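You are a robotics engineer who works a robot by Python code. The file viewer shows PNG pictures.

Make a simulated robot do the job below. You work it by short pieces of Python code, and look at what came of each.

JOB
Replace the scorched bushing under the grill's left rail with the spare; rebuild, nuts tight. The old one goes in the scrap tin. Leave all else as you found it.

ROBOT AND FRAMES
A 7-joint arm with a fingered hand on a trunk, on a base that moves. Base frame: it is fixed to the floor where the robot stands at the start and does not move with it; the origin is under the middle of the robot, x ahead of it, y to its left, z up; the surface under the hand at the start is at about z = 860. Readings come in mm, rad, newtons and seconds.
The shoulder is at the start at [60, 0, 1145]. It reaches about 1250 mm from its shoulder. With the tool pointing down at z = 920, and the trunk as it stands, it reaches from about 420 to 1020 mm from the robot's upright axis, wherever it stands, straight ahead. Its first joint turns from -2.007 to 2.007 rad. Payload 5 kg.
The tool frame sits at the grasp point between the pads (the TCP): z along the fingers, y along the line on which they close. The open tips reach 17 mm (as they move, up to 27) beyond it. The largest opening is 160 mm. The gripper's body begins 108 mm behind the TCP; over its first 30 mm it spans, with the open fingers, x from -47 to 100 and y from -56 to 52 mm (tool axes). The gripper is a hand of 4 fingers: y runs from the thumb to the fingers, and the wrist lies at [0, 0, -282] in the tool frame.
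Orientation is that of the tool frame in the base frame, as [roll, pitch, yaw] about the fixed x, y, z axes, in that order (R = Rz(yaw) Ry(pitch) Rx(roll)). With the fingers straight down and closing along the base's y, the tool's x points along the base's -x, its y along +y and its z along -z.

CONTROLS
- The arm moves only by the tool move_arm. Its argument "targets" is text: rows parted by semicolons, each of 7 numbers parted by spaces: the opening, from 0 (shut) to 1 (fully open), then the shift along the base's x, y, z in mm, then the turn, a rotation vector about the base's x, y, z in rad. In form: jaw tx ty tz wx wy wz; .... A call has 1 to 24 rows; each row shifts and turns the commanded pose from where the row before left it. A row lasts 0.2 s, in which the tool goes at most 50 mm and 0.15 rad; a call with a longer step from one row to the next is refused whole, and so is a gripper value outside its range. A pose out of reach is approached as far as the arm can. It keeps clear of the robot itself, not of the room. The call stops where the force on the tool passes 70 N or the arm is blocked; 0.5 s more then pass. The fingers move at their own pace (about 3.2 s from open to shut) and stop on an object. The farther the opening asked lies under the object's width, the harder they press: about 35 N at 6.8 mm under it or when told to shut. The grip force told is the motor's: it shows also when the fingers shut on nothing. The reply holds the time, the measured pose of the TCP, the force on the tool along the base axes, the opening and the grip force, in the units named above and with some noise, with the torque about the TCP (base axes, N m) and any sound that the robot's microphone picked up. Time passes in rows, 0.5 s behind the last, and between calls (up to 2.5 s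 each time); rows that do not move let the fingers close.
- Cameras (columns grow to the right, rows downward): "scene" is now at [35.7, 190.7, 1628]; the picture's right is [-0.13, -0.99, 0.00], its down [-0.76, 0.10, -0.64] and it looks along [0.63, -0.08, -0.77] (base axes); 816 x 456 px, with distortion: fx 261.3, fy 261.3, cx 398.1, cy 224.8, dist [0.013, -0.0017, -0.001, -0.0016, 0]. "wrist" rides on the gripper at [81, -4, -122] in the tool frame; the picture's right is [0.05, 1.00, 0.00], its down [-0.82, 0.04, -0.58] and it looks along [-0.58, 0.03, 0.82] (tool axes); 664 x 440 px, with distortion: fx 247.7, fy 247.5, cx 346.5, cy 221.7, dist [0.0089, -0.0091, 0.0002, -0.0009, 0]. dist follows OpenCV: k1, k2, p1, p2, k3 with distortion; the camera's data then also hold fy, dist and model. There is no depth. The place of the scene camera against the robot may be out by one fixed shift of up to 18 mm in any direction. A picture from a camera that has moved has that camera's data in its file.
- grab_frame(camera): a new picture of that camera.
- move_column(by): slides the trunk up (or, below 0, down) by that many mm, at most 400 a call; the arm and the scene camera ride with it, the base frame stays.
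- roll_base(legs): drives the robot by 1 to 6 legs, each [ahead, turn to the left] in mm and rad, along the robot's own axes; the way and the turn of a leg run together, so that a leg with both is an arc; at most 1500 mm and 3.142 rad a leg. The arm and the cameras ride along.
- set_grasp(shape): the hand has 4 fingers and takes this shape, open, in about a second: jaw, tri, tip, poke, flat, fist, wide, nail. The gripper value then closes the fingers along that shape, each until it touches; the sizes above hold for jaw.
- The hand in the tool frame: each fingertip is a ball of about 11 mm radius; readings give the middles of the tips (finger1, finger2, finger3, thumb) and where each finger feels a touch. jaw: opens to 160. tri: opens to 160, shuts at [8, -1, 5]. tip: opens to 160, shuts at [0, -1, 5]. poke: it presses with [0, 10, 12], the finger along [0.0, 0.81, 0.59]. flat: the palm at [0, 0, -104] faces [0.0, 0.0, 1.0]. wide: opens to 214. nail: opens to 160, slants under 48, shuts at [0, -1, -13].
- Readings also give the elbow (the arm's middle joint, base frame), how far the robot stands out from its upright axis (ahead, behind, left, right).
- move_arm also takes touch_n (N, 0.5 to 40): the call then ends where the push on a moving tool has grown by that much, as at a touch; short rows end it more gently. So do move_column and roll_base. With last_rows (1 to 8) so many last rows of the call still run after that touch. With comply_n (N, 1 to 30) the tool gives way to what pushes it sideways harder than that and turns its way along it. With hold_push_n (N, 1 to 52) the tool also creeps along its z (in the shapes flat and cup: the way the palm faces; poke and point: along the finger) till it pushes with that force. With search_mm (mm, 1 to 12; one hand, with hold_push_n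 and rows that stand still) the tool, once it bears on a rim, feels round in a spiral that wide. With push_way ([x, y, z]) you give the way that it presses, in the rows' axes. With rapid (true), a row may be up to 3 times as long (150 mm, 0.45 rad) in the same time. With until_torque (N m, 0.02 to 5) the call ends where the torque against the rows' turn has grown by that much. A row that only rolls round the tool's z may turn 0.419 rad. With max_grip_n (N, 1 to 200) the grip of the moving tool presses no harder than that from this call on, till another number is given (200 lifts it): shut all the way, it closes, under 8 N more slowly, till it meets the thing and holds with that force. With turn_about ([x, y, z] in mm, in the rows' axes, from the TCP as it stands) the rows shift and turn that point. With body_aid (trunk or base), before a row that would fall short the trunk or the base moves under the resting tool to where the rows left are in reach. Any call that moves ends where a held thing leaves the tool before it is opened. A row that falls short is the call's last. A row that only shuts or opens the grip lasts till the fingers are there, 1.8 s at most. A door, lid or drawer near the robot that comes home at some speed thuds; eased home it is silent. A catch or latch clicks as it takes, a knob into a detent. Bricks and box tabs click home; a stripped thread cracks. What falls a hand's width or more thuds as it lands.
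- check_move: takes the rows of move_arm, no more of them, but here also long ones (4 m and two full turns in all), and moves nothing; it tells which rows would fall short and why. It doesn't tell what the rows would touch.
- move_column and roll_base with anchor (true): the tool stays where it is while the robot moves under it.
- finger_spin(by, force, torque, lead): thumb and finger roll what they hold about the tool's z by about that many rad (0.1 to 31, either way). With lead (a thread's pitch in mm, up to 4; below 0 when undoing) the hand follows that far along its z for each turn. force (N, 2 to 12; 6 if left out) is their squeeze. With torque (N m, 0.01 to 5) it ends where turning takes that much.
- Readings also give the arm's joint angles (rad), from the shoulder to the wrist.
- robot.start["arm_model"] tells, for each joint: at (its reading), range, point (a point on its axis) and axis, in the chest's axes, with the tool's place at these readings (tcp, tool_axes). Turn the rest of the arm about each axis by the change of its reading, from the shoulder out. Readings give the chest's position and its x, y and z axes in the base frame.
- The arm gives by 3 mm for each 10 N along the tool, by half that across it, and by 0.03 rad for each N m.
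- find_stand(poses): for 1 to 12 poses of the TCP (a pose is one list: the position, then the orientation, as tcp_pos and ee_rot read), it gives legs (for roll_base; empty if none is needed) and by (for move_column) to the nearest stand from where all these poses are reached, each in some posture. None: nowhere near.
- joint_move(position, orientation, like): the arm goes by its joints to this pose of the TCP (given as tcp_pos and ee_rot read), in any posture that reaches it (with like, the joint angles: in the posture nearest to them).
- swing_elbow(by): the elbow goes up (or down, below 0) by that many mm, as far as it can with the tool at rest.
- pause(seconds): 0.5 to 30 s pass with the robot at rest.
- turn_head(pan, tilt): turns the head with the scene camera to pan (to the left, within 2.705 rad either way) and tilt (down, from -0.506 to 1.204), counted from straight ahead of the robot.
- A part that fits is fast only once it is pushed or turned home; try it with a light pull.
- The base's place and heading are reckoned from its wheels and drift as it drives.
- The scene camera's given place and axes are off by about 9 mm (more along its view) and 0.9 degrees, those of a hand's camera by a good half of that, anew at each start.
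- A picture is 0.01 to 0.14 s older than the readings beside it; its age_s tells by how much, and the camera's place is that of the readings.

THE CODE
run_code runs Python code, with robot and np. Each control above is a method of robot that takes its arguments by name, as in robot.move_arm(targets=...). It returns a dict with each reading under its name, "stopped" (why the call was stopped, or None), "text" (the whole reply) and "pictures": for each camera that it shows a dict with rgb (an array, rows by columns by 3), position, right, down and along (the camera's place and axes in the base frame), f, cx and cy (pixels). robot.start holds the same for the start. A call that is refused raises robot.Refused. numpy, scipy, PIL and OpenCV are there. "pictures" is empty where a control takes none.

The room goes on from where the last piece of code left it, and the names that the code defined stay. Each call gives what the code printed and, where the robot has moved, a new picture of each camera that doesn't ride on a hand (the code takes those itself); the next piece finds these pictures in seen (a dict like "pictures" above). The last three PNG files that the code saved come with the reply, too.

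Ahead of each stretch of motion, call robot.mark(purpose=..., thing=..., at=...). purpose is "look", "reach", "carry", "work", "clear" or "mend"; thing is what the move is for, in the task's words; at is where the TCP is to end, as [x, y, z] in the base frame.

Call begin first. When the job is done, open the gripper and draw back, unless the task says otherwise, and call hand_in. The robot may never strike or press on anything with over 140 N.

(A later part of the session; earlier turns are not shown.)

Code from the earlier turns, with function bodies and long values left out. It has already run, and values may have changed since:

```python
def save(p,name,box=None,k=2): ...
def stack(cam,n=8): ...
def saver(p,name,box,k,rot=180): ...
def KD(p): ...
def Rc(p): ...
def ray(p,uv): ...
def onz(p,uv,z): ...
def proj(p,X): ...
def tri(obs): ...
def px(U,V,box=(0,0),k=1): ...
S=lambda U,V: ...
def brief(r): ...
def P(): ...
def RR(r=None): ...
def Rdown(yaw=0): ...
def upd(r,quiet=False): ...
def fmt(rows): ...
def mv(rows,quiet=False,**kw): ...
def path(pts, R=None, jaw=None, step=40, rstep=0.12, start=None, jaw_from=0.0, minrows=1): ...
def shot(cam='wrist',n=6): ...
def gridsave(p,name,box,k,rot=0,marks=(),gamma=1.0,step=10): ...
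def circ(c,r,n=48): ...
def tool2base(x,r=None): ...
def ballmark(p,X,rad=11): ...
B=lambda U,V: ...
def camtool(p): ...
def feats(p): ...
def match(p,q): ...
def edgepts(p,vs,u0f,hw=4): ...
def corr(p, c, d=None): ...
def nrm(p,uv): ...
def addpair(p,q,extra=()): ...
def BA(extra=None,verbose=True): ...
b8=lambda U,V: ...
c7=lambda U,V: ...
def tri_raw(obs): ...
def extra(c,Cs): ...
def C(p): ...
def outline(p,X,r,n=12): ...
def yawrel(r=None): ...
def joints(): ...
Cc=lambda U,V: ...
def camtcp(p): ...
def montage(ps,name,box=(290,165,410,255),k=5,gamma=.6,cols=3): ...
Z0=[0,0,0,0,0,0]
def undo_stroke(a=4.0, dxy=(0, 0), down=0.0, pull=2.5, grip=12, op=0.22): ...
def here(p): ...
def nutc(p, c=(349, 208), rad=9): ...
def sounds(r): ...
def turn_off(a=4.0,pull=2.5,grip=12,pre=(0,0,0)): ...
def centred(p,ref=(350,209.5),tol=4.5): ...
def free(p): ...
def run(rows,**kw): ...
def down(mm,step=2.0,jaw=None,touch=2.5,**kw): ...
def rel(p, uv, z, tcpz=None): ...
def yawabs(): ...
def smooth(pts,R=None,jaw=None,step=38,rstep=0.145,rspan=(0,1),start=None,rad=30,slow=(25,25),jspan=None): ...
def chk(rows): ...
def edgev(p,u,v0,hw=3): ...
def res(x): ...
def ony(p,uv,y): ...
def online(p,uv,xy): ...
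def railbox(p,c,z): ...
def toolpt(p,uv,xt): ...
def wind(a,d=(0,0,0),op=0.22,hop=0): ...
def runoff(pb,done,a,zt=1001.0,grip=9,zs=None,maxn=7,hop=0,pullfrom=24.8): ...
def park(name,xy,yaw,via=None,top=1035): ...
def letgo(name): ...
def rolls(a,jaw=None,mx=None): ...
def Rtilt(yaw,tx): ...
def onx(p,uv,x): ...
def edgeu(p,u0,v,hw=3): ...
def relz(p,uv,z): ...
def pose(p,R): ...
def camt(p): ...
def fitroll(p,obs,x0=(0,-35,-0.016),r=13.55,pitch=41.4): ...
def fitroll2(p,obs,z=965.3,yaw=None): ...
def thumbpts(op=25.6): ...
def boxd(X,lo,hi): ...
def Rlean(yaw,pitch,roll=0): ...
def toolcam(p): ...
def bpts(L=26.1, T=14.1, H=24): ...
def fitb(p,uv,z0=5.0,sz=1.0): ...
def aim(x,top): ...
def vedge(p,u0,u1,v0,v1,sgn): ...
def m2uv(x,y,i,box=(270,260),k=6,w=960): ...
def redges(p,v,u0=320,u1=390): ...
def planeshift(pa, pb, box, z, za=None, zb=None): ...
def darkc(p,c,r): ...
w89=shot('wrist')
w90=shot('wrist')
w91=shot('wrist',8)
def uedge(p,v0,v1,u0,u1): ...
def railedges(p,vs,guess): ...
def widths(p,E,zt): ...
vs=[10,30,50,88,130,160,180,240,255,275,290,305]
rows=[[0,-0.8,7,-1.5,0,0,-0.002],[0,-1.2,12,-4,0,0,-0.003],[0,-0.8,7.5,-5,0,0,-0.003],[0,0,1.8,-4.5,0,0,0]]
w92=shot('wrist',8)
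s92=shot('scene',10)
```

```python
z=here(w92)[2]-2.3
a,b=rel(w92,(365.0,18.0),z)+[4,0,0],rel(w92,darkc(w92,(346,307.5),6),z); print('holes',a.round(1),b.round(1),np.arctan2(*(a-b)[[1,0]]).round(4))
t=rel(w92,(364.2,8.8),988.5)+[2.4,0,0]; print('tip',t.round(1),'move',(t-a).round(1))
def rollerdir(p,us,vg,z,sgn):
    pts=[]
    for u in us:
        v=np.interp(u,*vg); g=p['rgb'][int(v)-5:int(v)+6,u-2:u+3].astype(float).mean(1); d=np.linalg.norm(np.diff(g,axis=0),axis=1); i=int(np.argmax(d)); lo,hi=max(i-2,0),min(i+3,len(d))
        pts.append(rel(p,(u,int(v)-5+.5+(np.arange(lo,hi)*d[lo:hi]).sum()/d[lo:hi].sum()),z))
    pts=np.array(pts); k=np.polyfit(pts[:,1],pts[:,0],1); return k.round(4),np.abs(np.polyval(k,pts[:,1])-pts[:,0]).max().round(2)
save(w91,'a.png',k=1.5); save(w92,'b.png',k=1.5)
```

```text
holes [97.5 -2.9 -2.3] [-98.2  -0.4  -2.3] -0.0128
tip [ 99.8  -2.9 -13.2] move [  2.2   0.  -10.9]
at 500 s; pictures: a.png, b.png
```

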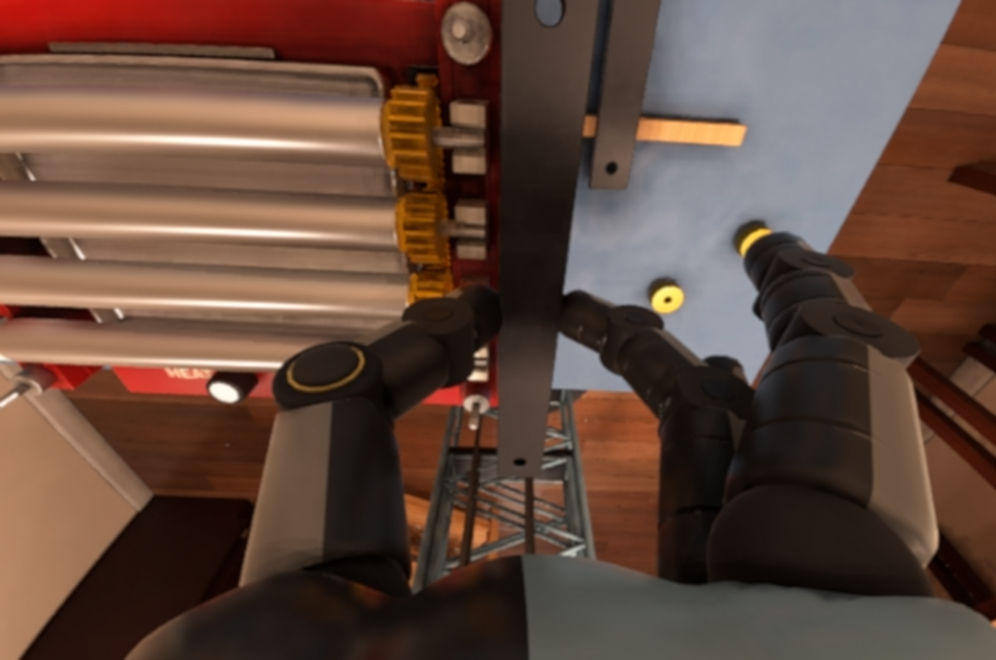

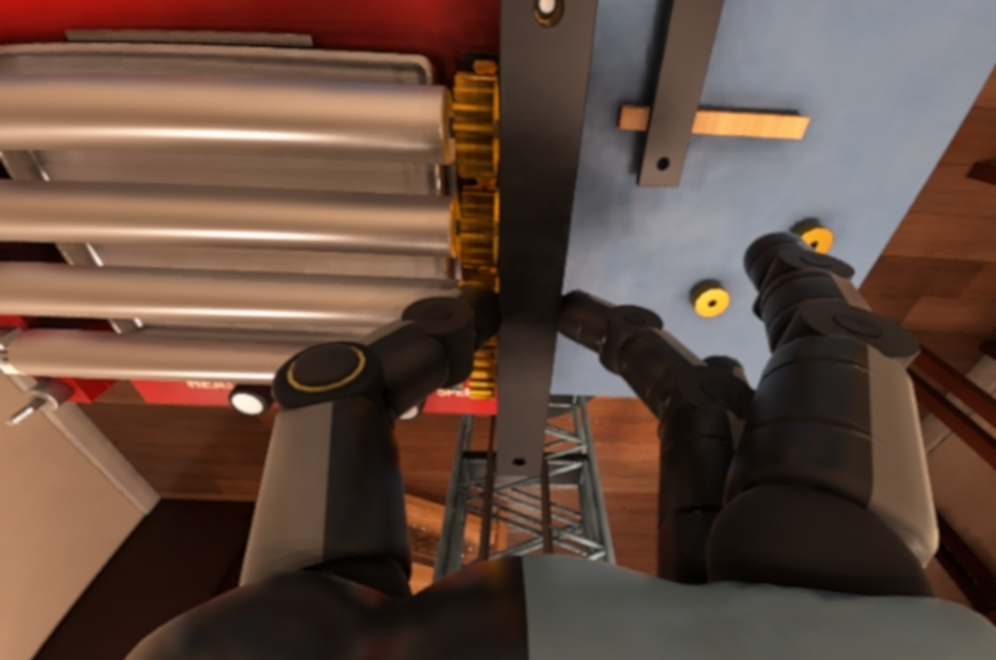

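```python
robot.mark(purpose='work',thing='right rail (onto its studs)',at=[495,24.4,990])
r=mv([[0,1.3,0,-1.2,0,0,-0.001]],touch_n=2)
w93=shot('wrist',6); print(here(w93),yawabs()); montage([w93],'m.png',box=(330,0,400,30),k=14,gamma=.6)
```

```text
stopped=None | time=500.3 | tcp_pos=[494.6, 25.5, 1000.5] | ee_rot=[-3.139, 0.004, -0.019] | contact_force=[-0.4, 0.6, -0.9] | moment=[-0.02, 0.0, 0.0] | finger_gap=22.5 | finger_force=19.8
    fingertips: [[29.9, 94.1, 3.8], [0.5, 21.1, 4.6], [-29.5, 94.6, 3.9], [0.6, -22.0, 3.7]] ; touch: [-, [0.9, 12.8, 5.1], -, [-0.7, -12.9, 3.3]] ; joints allow a turn about the tool's z of: [2.443, -5.585]
[ 494.65   25.6  1000.55] -3.160592653589793
at 500 s; pictures: scene, m.png
```

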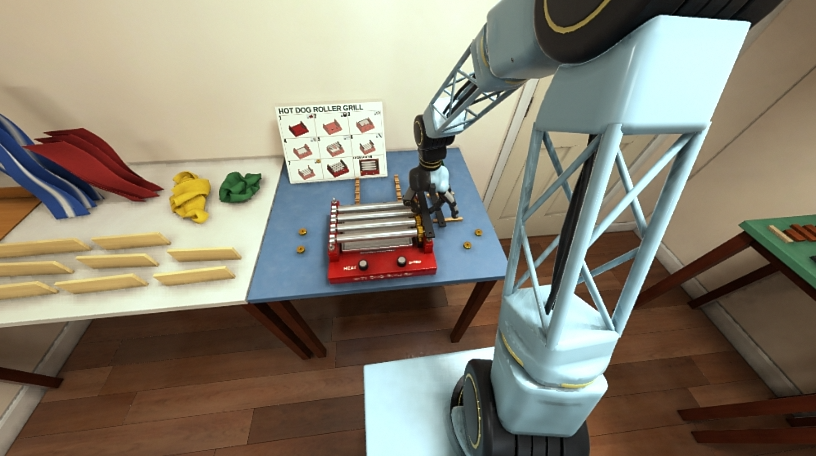

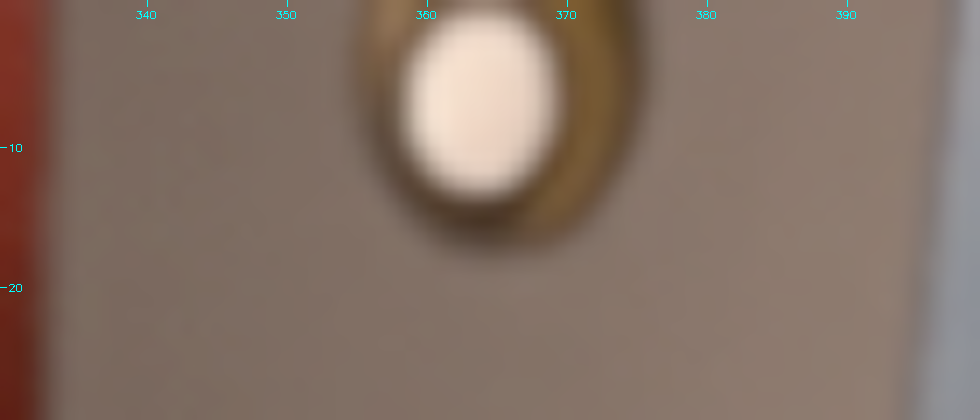

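```python
r=down(15,step=1.5,touch=3); print(sounds(r))
w94=shot('wrist',6); print(here(w94),yawabs()); montage([w94],'m.png',box=(330,0,400,30),k=12,gamma=.6); montage([w94],'m2.png',box=(300,180,400,325),k=6,gamma=.6)
s94=shot('scene',10); save(s94,'s94.png',box=(400,185,460,265),k=10)
```

```text
stopped=stopped in row 7: the force on the tool changed by as much as was asked; the commanded pose now lies on the row's line, as far along as the tool got | time=502.1 | tcp_pos=[497.0, 23.6, 994.2] | ee_rot=[-3.139, 0.002, -0.021] | contact_force=[-0.3, -0.7, 0.0] | moment=[0.05, 0.01, -0.05] | finger_gap=22.4 | finger_force=19.9
    fingertips: [[29.9, 94.1, 3.8], [1.0, 20.9, 6.0], [-29.5, 94.6, 3.9], [0.6, -22.0, 3.7]] ; touch: [-, [-0.2, 14.0, 5.1], -, [-1.2, -13.5, 4.9]] ; joints allow a turn about the tool's z of: [2.269, -5.585]
[]
[496.15  24.1  994.1 ] -3.162592653589793
at 502 s; pictures: scene, m.png, m2.png, s94.png
```

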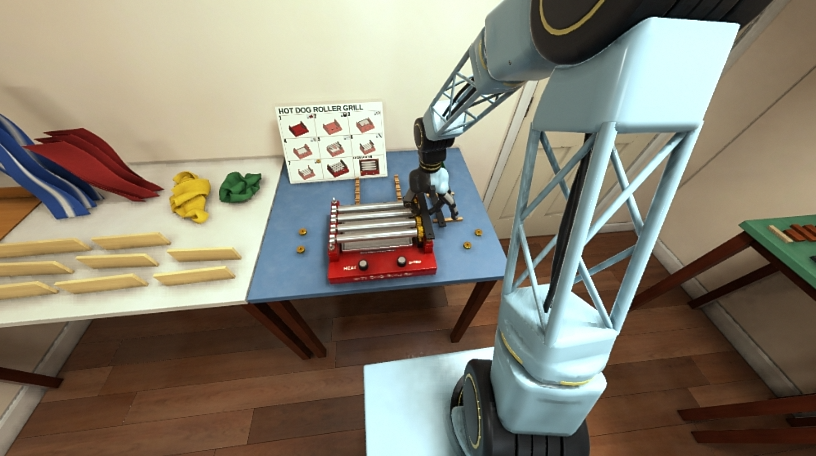

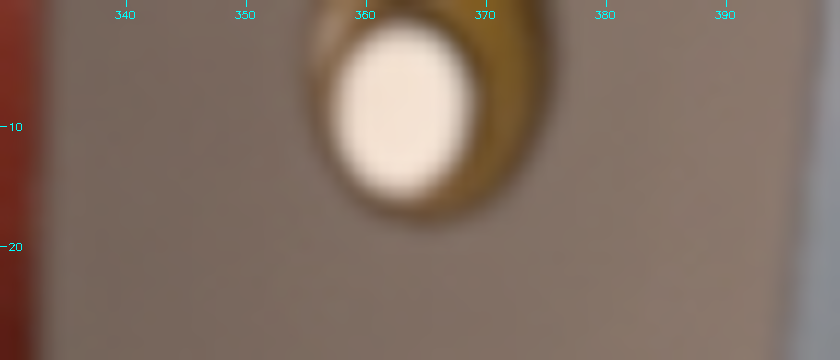

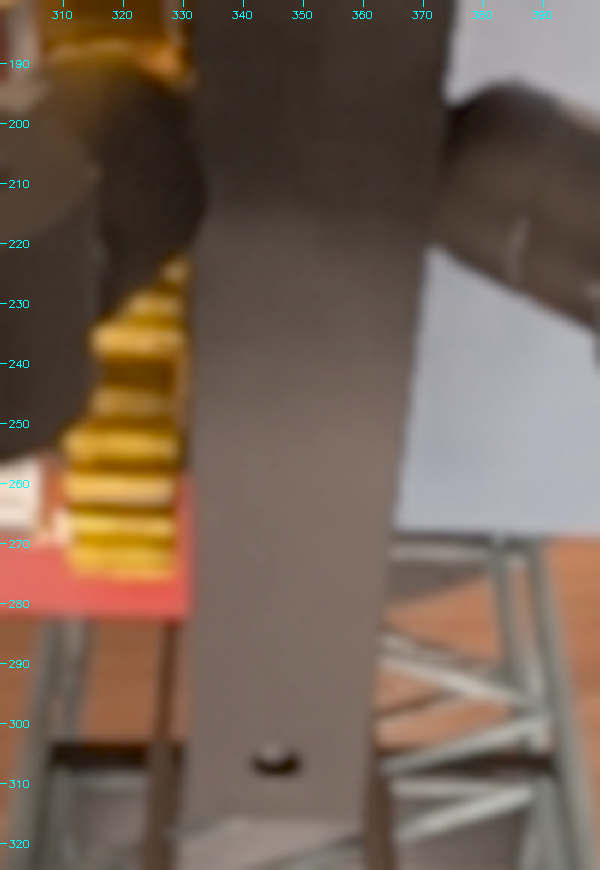

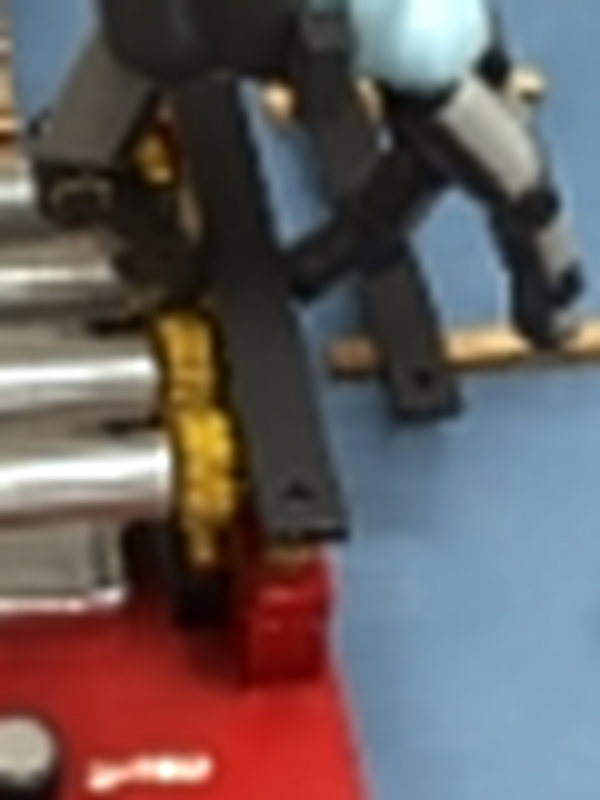

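```python
r=mv([[0,-0.9,0.5,0.3,0,0,0]]+[[0,0,0,-1.2,0,0,0]]*6,touch_n=3.5); print(sounds(r))
w95=shot('wrist',6); print(here(w95),yawabs()); montage([w95],'m.png',box=(330,0,400,30),k=12,gamma=.6); montage([w95],'m2.png',box=(290,170,400,325),k=6,gamma=.6)
```

```text
stopped=stopped in row 4: the force on the tool changed by as much as was asked; the commanded pose now lies on the row's line, as far along as the tool got | time=503.4 | tcp_pos=[495.4, 22.9, 994.6] | ee_rot=[-3.139, 0.002, -0.021] | contact_force=[2.2, 0.3, -0.1] | moment=[0.02, 0.0, -0.05] | finger_gap=22.4 | finger_force=20.2
    fingertips: [[29.9, 94.1, 3.8], [-0.3, 20.8, 5.7], [-29.5, 94.6, 3.9], [0.6, -22.0, 3.7]] ; touch: [-, [-0.6, 12.8, 4.9], -, [-0.7, -13.5, 6.0]] ; joints allow a turn about the tool's z of: [2.269, -5.585]
[]
[496.05  23.8  994.1 ] -3.162592653589793
at 503 s; pictures: scene, m.png, m2.png
```

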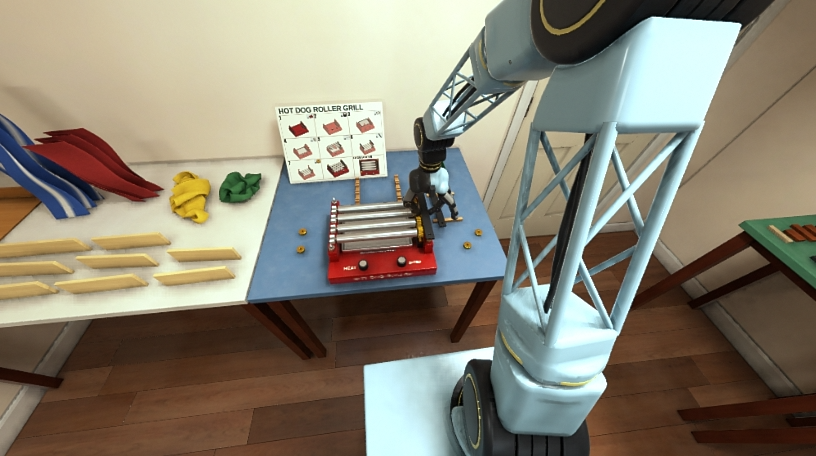

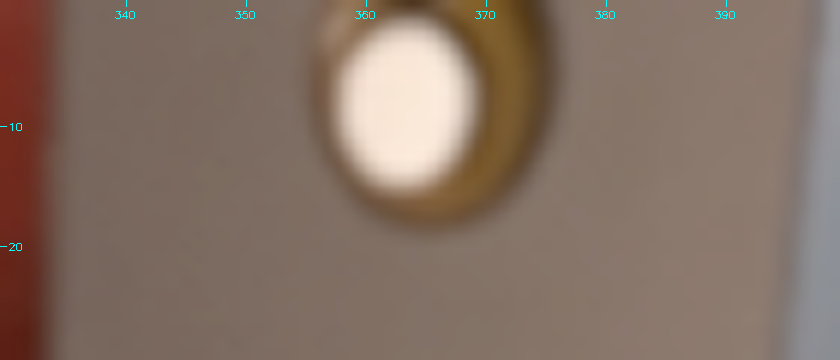

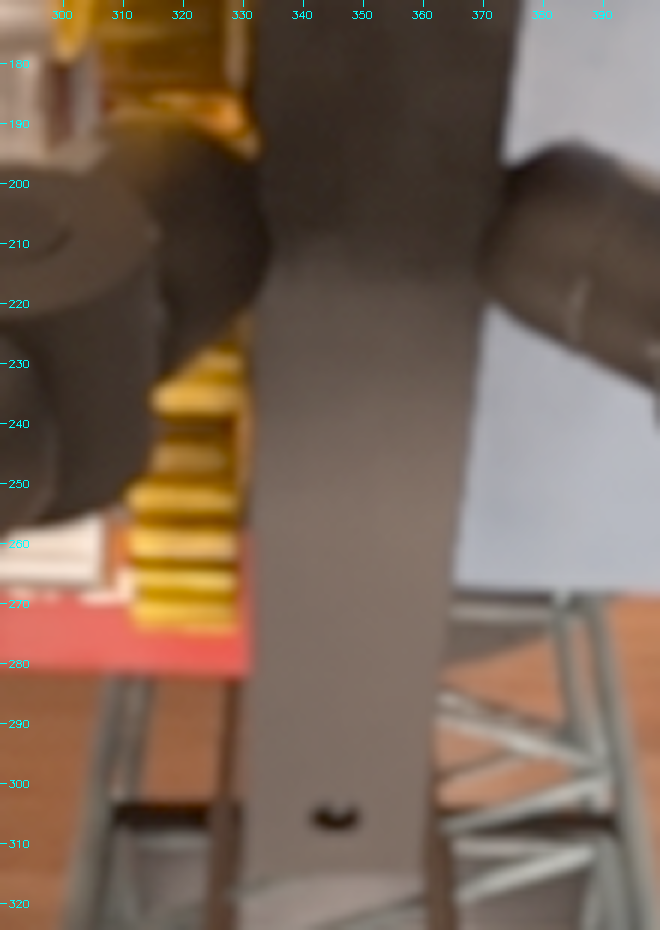

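```python
robot.mark(purpose='clear',thing='right rail',at=[496,23.8,1015])
r=mv([[0.19,0.4,0,0.3,0,0,0],[0.19,*Z0],[0.19,0,0,6,0,0,0],[0.19,0,0,12,0,0,0]]); print(sounds(r))
w96=shot('wrist',6); print(here(w96),yawabs()); gridsave(w96,'w96.png',(200,0,480,340),3,step=20,gamma=.7)
s96=shot('scene',10); save(s96,'s96.png',box=(400,185,460,265),k=10)
```

```text
stopped=None | time=505.5 | tcp_pos=[495.7, 23.8, 1013.0] | ee_rot=[-3.139, 0.002, -0.019] | contact_force=[-0.8, -0.8, 0.5] | moment=[0.0, -0.02, 0.02] | finger_gap=30.3 | finger_force=0.0
    fingertips: [[29.6, 125.1, -14.6], [-0.1, 25.3, 5.5], [-29.9, 122.4, -12.4], [0.2, -27.1, 4.0]] ; joints allow a turn about the tool's z of: [2.443, -5.585]
[]
[ 495.95   24.35 1012.15] -3.160592653589793
at 505 s; pictures: scene, w96.png, s96.png
```

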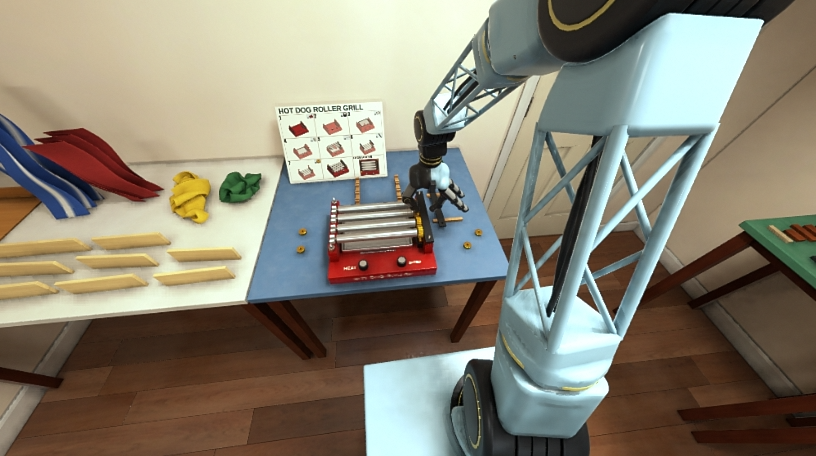

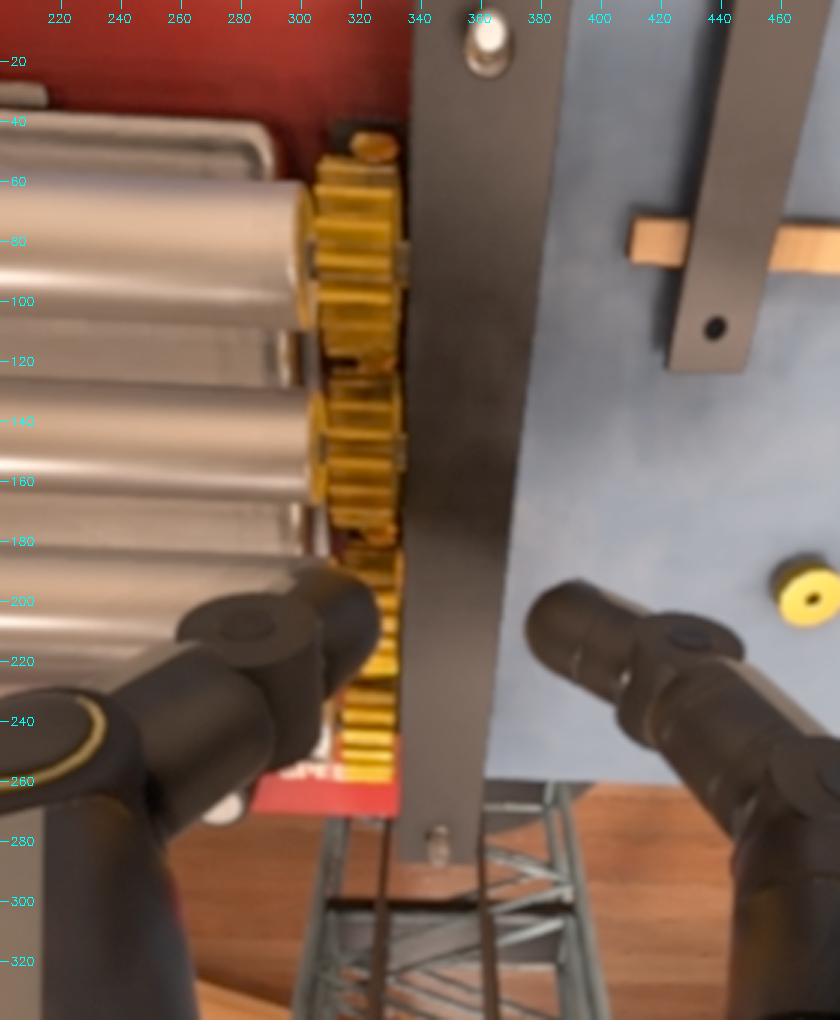

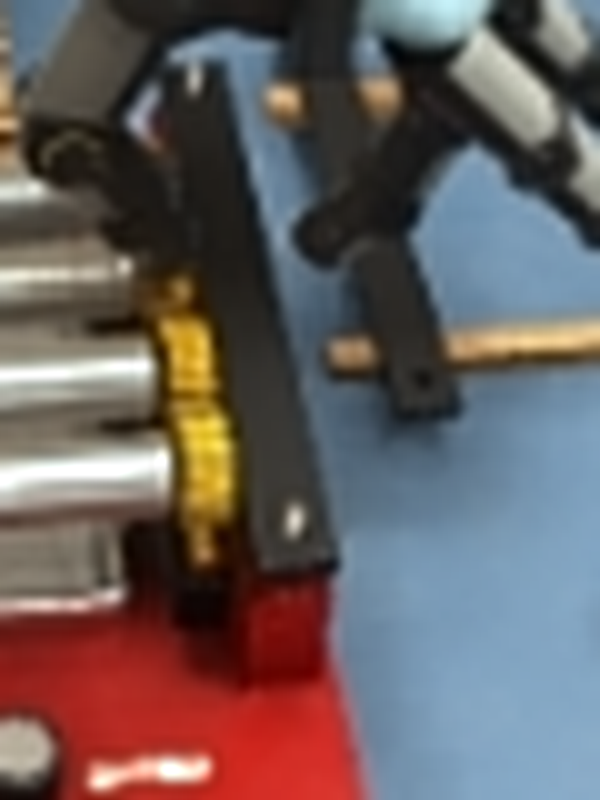

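```python
E=railedges(w96,[10,35,100,130,170,250,265],([0,288],[337,332.5],[390,359]))
for zt in (33,35,37): print(zt,here(w96)[2]-zt,widths(w96,E,zt)[:,2].round(1))
a,b=rel(w96,(362.5,15),977),rel(w96,(346,277.5),977); print(a.round(1),b.round(1),np.linalg.norm(a-b).round(1))
print('left rail front hole',(here(w96)+rel(w96,darkc(w96,(438,109),7),877)).round(1))
robot.mark(purpose='reach',thing='left rail',at=[629.5,-61,881])
rows=smooth([[520,5,1030],[625,-62,1015],[630,-62,915]],R=Rdown(-np.pi+0.003),jaw=0.21,rad=45,step=36)
if chk(rows): r=mv(rows)
w97=shot('wrist'); print(here(w97),yawabs()); gridsave(w97,'w97.png',(200,0,480,340),3,step=20,gamma=.6)
```

```text
33 979.15 [25.4 25.9 27.3 26.6 27.4 27.1 25.2]
35 977.15 [25.7 26.2 27.6 26.9 27.7 27.4 25.5]
37 975.15 [26.1 26.5 28.  27.3 28.  27.8 25.9]
[ 97.   -3.3 -35.1] [-97.4  -0.2 -35.1] 194.4
left rail front hole [531.8 -61.5 877. ]
9 rows: every row is in reach
stopped=None | time=507.8 | tcp_pos=[629.9, -59.6, 913.5] | ee_rot=[-3.14, -0.001, -0.002] | contact_force=[0.0, -0.2, 0.6] | moment=[0.02, -0.05, 0.01] | finger_gap=33.6 | finger_force=0.1
    fingertips: [[29.6, 125.1, -14.6], [0.3, 27.0, 5.9], [-30.2, 124.2, -14.2], [0.6, -30.9, 4.1]] ; joints allow a turn about the tool's z of: [2.269, -5.236]
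[630.15 -58.55 913.25] -3.143592653589793
at 508 s; pictures: scene, w97.png
```

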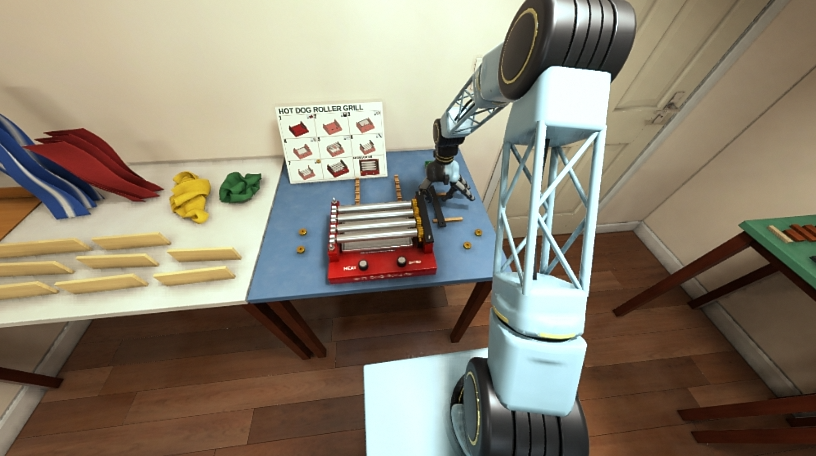

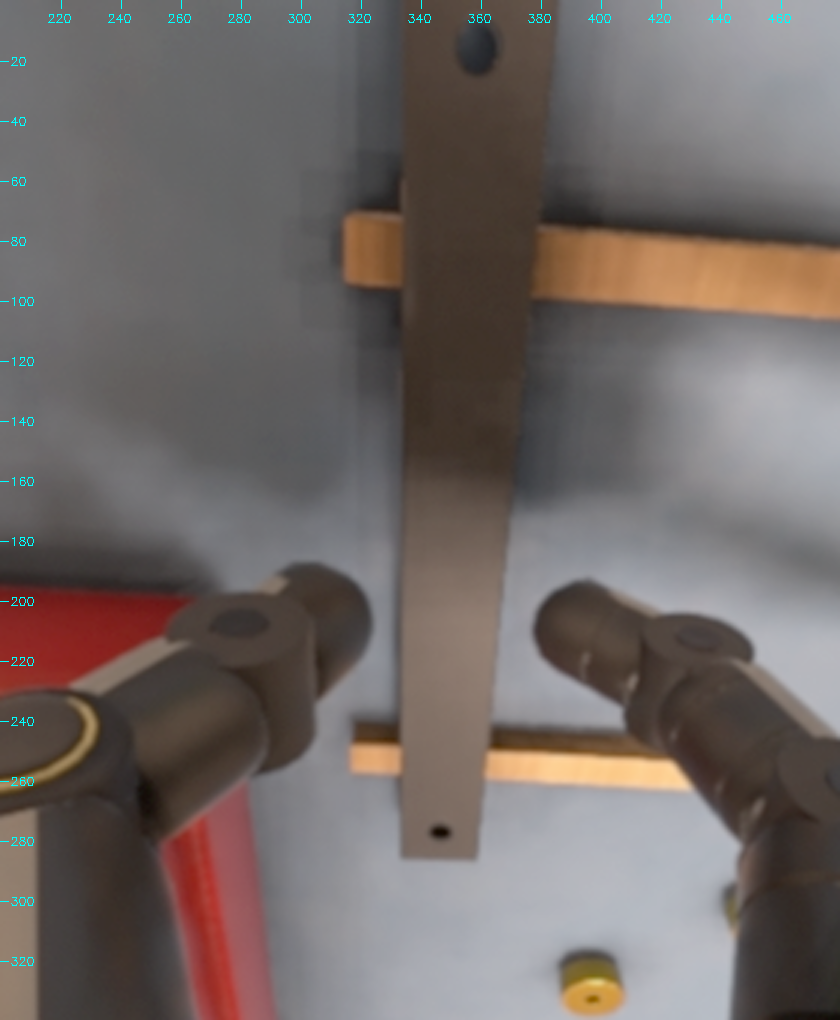

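```python
h1=np.array([359.2,15.3]); h2=darkc(w97,(346.4,277),5)
for z in (875,876,877):
    a,b=rel(w97,h1,z),rel(w97,h2,z); print(z,a.round(1),b.round(1),'mid',((a+b)/2).round(1),'len',np.linalg.norm(a-b).round(1),'yaw',np.arctan2(*(a-b)[[1,0]]).round(4))
a,b=rel(w97,h1,876.5),rel(w97,h2,876.5); m=(a+b)/2; dy=np.arctan2(*(a-b)[[1,0]])-(yawabs()+np.pi)
d=m+[1.0,0,0]; d[:2]*=0.7; print(d,dy)
rows=[[0.21,d[0]/2,d[1]/2,-9,0,0,dy/2],[0.21,d[0]/2,d[1]/2,-11,0,0,dy/2],[0.21,0,0,-7,0,0,0],[0.21,0,0,-3.5,0,0,0]]
r=mv(rows,touch_n=3)
w98=shot('wrist'); print(here(w98),yawabs()); gridsave(w98,'w98.png',(200,0,480,340),3,step=20,gamma=.6)
```

```text
875 [ 97.2   0.3 -38.2] [-99.5  -2.5 -38.2] mid [ -1.1  -1.1 -38.2] len 196.7 yaw 0.0138
876 [ 97.1   0.3 -37.2] [-98.4  -2.4 -37.2] mid [ -0.6  -1.1 -37.2] len 195.6 yaw 0.0138
877 [ 97.1   0.3 -36.2] [-97.3  -2.4 -36.2] mid [ -0.1  -1.  -36.2] len 194.4 yaw 0.0138
[  0.43496932  -0.73353003 -36.75      ] 0.0157512615385903
stopped=None | time=509.5 | tcp_pos=[631.6, -62.5, 883.7] | ee_rot=[-3.139, -0.003, 0.016] | contact_force=[-0.2, -0.1, 0.1] | moment=[0.02, 0.0, 0.01] | finger_gap=33.6 | finger_force=0.0
    fingertips: [[29.6, 125.1, -14.6], [0.3, 27.0, 5.9], [-30.2, 124.2, -14.2], [0.6, -30.9, 4.1]] ; joints allow a turn about the tool's z of: [2.269, -5.236]
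[631.15 -62.5  884.5 ] -3.125592653589793
at 510 s; pictures: scene, w98.png
```

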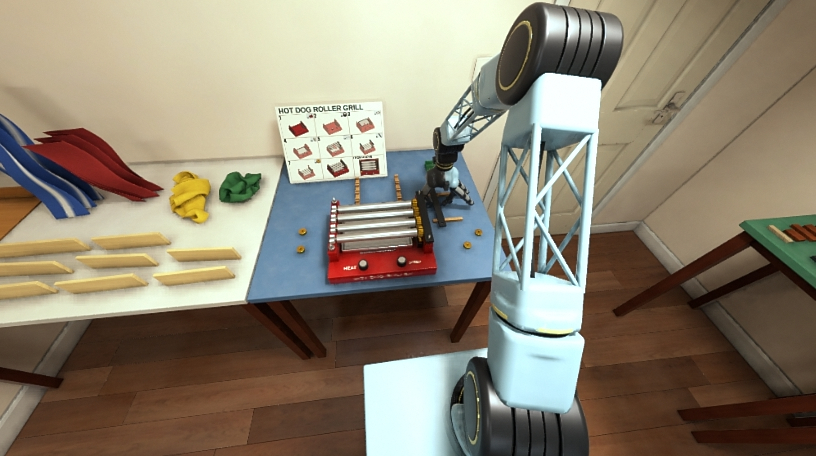

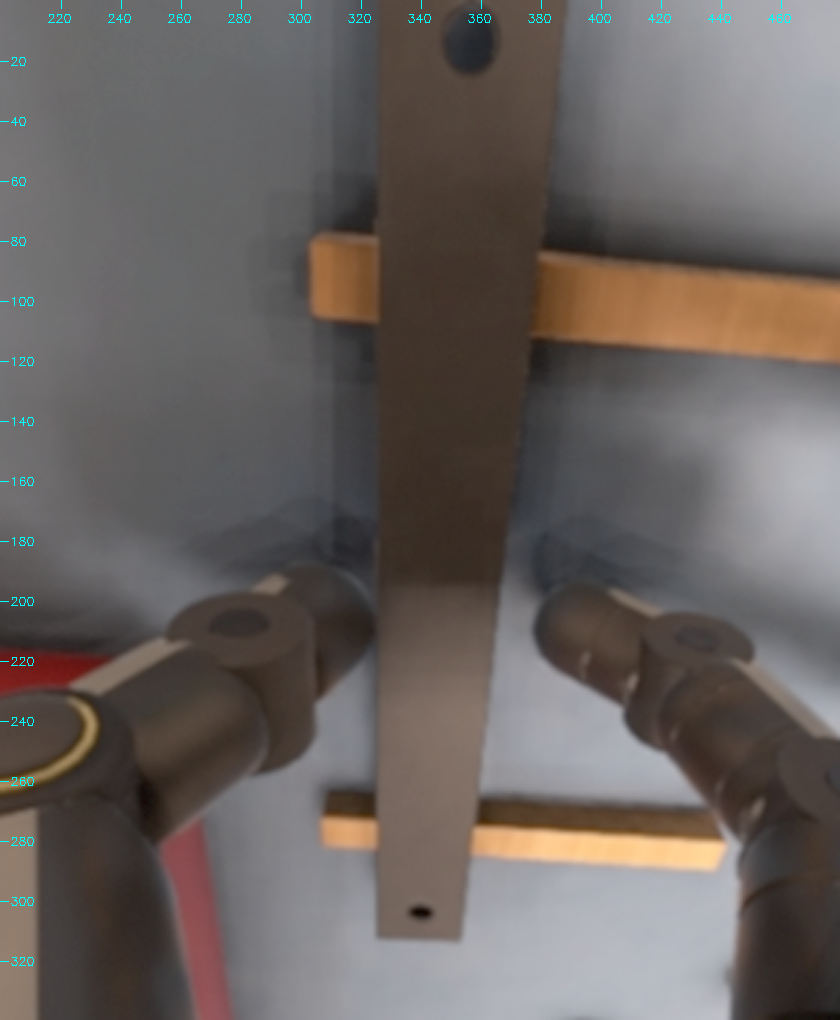

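```python
h2=darkc(w98,(340,303.6),6)
for z in (876,877,878):
    a,b=rel(w98,(356.8,12.5),z),rel(w98,h2,z); print(z,a.round(1),b.round(1),'mid',((a+b)/2).round(1),'len',np.linalg.norm(a-b).round(1))
robot.mark(purpose='carry',thing='left rail',at=[502.5,323.5,981])
rows=[[0.21,-0.6,1.9,-2.2,0,0,0],[0,*Z0],[0,*Z0],[0,0,0,4,0,0,0],[0,0,-1,9,0,0,0],[0,0,-2,14,0,0,0]]
r=mv(rows,max_grip_n=20); print(sounds(r))
w99=shot('wrist'); print(here(w99),yawabs()); gridsave(w99,'w99.png',(200,0,480,340),3,step=20,gamma=.6)
E=railedges(w99,vs,([0,316],[333,331],[398,360])); print(widths(w99,E,3).T.round(1))
```

```text
876 [95.6  3.6 -8.5] [-101.3    1.3   -8.5] mid [-2.8  2.5 -8.5] len 196.9
877 [95.6  3.7 -7.5] [-99.9   1.4  -7.5] mid [-2.2  2.5 -7.5] len 195.5
878 [95.5  3.7 -6.5] [-98.6   1.4  -6.5] mid [-1.5  2.5 -6.5] len 194.0
stopped=None | time=512.0 | tcp_pos=[630.8, -63.9, 909.8] | ee_rot=[-3.139, -0.003, 0.016] | contact_force=[0.6, 0.2, -1.6] | moment=[-0.02, 0.03, 0.01] | finger_gap=21.3 | finger_force=20.1
    fingertips: [[30.4, 103.7, -0.8], [-0.2, 20.1, 6.3], [-29.9, 98.0, 2.8], [0.5, -22.7, 3.6]] ; touch: [-, [-0.3, 12.3, 5.9], -, [0.3, -12.6, 4.3]] ; joints allow a turn about the tool's z of: [2.269, -5.236]
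[]
[630.6  -63.3  908.85] -3.125592653589793
[[ 96.1  89.7  82.9  68.3  49.2  33.2  21.1 -23.8 -37.8 -58.5 -76.1 -95.6]
 [  0.9   0.9   1.    0.9   0.9   0.9   0.7   1.2   0.5   1.    0.9   1. ]
 [ 25.5  25.5  25.4  25.1  25.1  25.3  25.5  25.2  26.1  25.4  25.5  25.5]]
at 512 s; pictures: scene, w99.png
```

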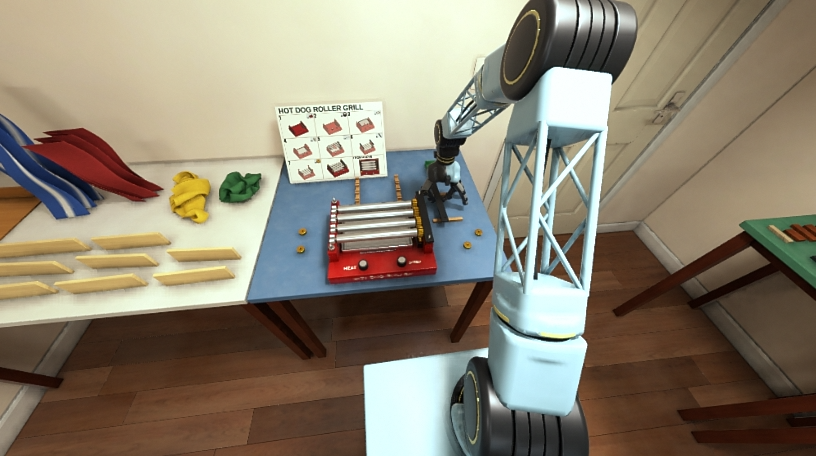

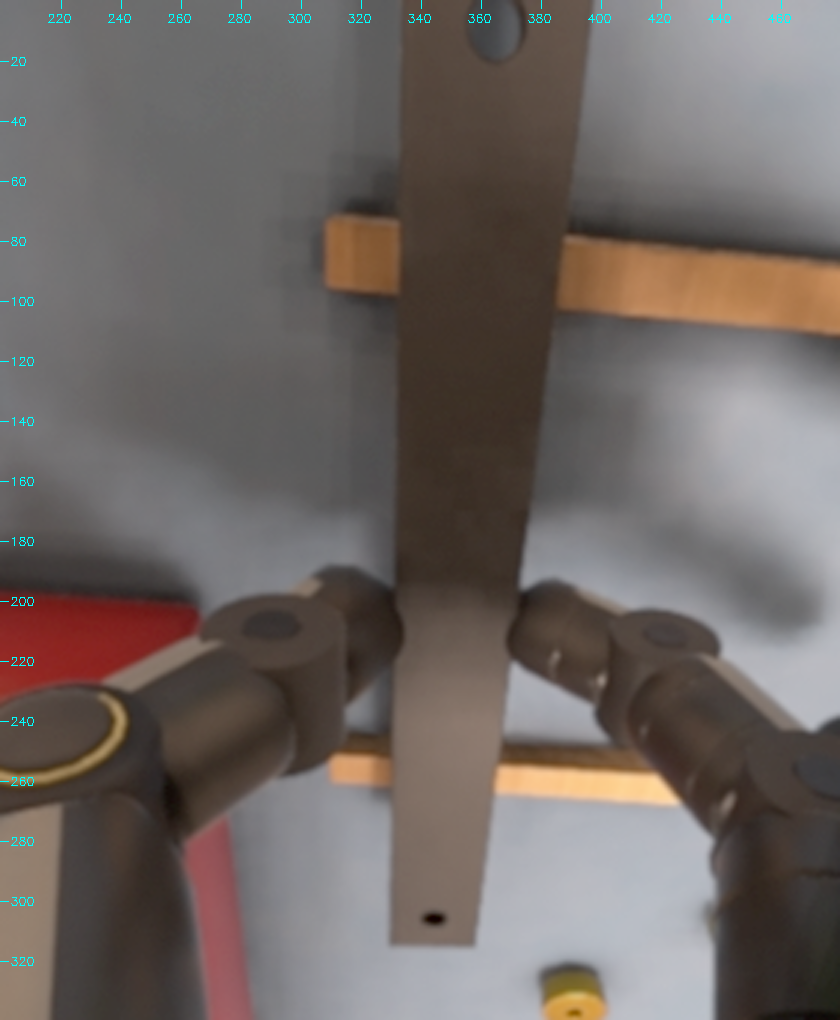

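```python
rows=smooth([[628,-68,1035],[512,300,1042],[502.5,349,1018]],R=-0.019,rspan=(0.17,0.97),rad=45,step=44,rstep=0.149)
print(len(rows))
if chk(rows): r=run(rows,quiet=True); print(sounds(r),r['tcp_pos'],r['ee_rot'],r['finger_force'],r['stopped'])
w100=shot('wrist',8); print(here(w100),yawabs()); gridsave(w100,'w100.png',(200,0,480,340),3,step=20,gamma=.7)
montage([w100],'m.png',box=(260,0,410,50),k=8,gamma=.7); montage([w100],'m2.png',box=(290,240,380,325),k=10,gamma=.7)
```

```text
25
25 rows: every row is in reach
[] [501.7, 350.6, 1018.1] [3.138, -0.002, 3.126] 19.6 None
[ 500.9   349.5  1018.45] -0.015592653589793351
at 519 s; pictures: scene, w100.png, m.png, m2.png
```

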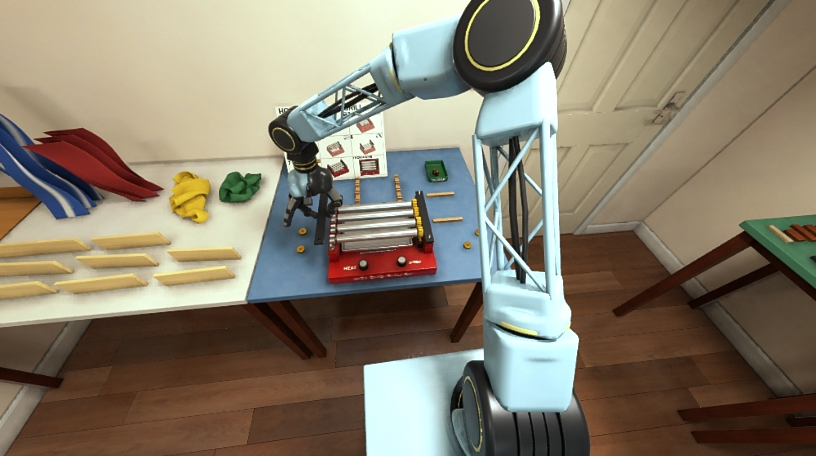

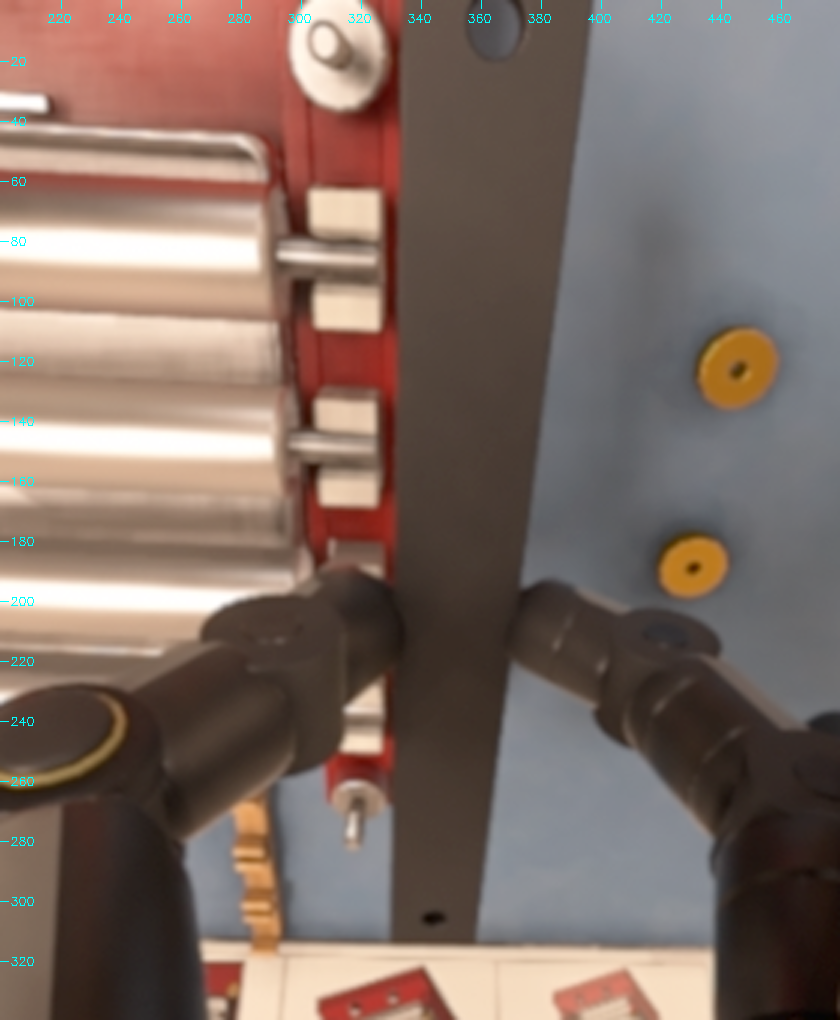

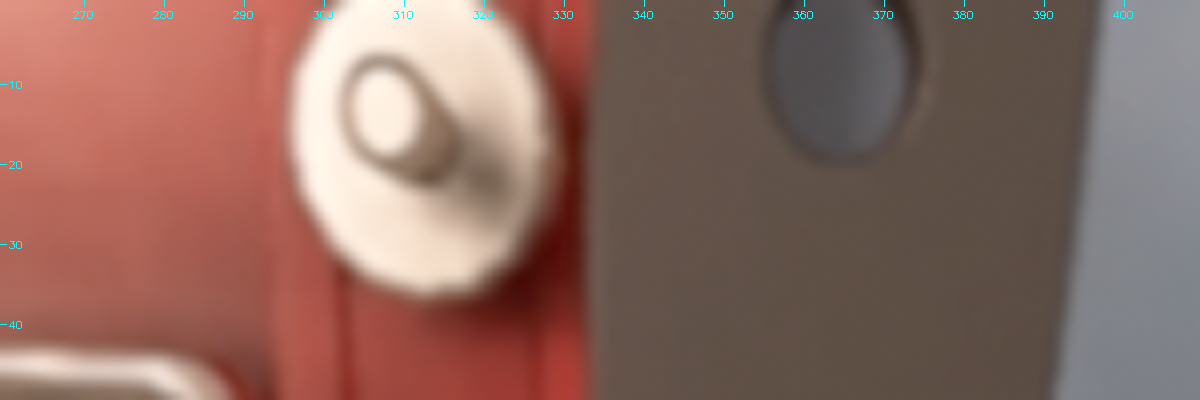

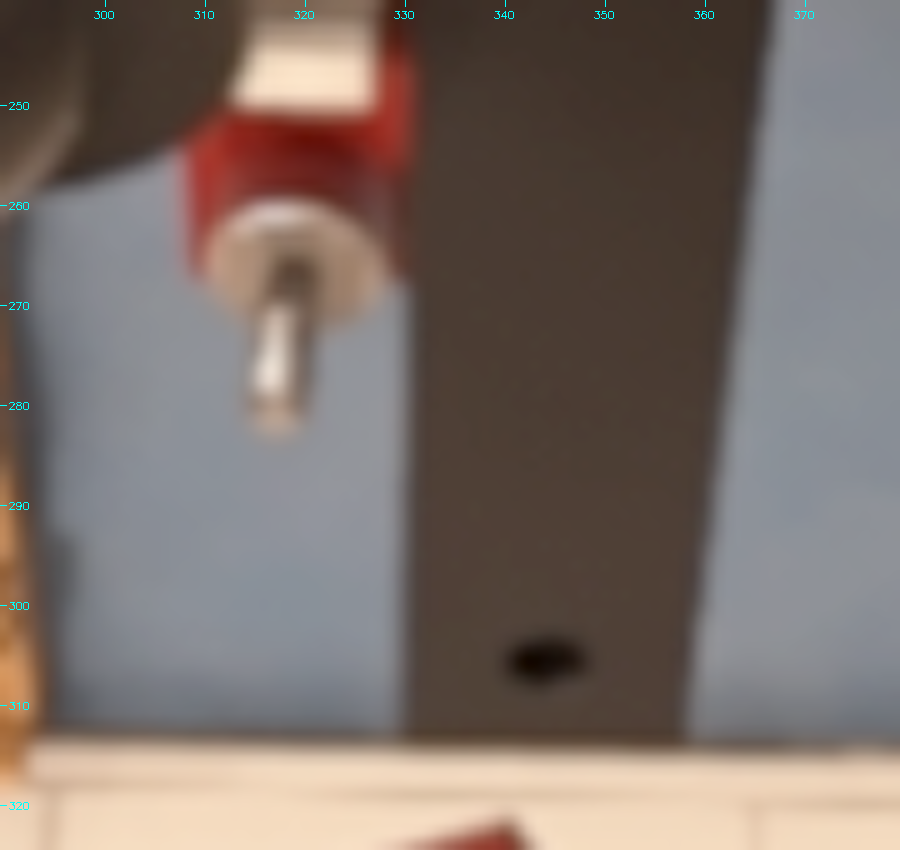

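```python
p=w100
for z in (968,969,970):
    a,b=rel(p,(312.7,15.8),z),rel(p,(319.1,265.6),z); print('boss',z,a.round(1),b.round(1),np.linalg.norm(a-b).round(1),np.arctan2(*(b-a)[[1,0]]).round(4))
for z in (988,989,990):
    a,b=rel(p,(307.8,13.2),z),rel(p,(317.2,281.2),z); print('tip',z,a.round(1),b.round(1),np.linalg.norm(a-b).round(1),np.arctan2(*(b-a)[[1,0]]).round(4))
for zt in (3,4,5):
    z=here(p)[2]-zt; a,b=rel(p,(364.3,20.7),z)+[-4,0,0],rel(p,(344,305.6),z); print('holes',zt,a.round(1),b.round(1),np.linalg.norm(a-b).round(1),np.arctan2(*(b-a)[[1,0]]).round(4))
```

```text
boss 968 [-97.1 -23.8 -50.5] [ 97.4 -26.6 -50.5] 194.5 -0.0142
boss 969 [-97.  -23.7 -49.5] [ 96.4 -26.4 -49.5] 193.4 -0.0142
boss 970 [-97.  -23.6 -48.5] [ 95.4 -26.3 -48.5] 192.3 -0.0142
tip 988 [-96.6 -23.9 -30.5] [ 97.8 -26.5 -30.5] 194.3 -0.013
tip 989 [-96.5 -23.8 -29.5] [ 96.6 -26.3 -29.5] 193.1 -0.013
tip 990 [-96.4 -23.7 -28.5] [ 95.5 -26.2 -28.5] 191.9 -0.013
holes 3 [-96.8   2.6  -3. ] [96.1 -0.9 -3. ] 192.9 -0.0178
holes 4 [-96.8   2.6  -4. ] [97.5 -0.8 -4. ] 194.3 -0.0178
holes 5 [-96.9   2.7  -5. ] [98.8 -0.8 -5. ] 195.8 -0.0178
at 519 s; pictures: none, as the robot has not moved
```

```python
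rows=[[0,0,-6,-1.5,0,0,0.001],[0,0,-10.5,-4,0,0,0.001],[0,0,-6.5,-5,0,0,0.001],[0,0,-1.6,-4.5,0,0,0]]
r=mv(rows,touch_n=3)
w101=shot('wrist',8); print(here(w101),yawabs()); montage([w101],'m.png',box=(330,0,400,30),k=14,gamma=.7); gridsave(w101,'w101.png',(200,0,480,340),2,step=20,gamma=.7)
```

```text
stopped=None | time=520.3 | tcp_pos=[500.0, 323.7, 1004.6] | ee_rot=[3.138, -0.002, 3.126] | contact_force=[0.8, 0.1, 0.2] | moment=[-0.01, -0.02, 0.01] | finger_gap=21.3 | finger_force=19.8
    fingertips: [[29.9, 98.5, 2.4], [-0.2, 20.1, 6.3], [-29.8, 95.0, 3.9], [0.5, -22.7, 3.6]] ; touch: [-, [-0.3, 13.6, 5.2], -, [-0.3, -13.5, 4.7]] ; joints allow a turn about the tool's z of: [4.887, -2.793]
[ 499.85  323.45 1004.85] -0.015592653589793351
at 520 s; pictures: scene, m.png, w101.png
```

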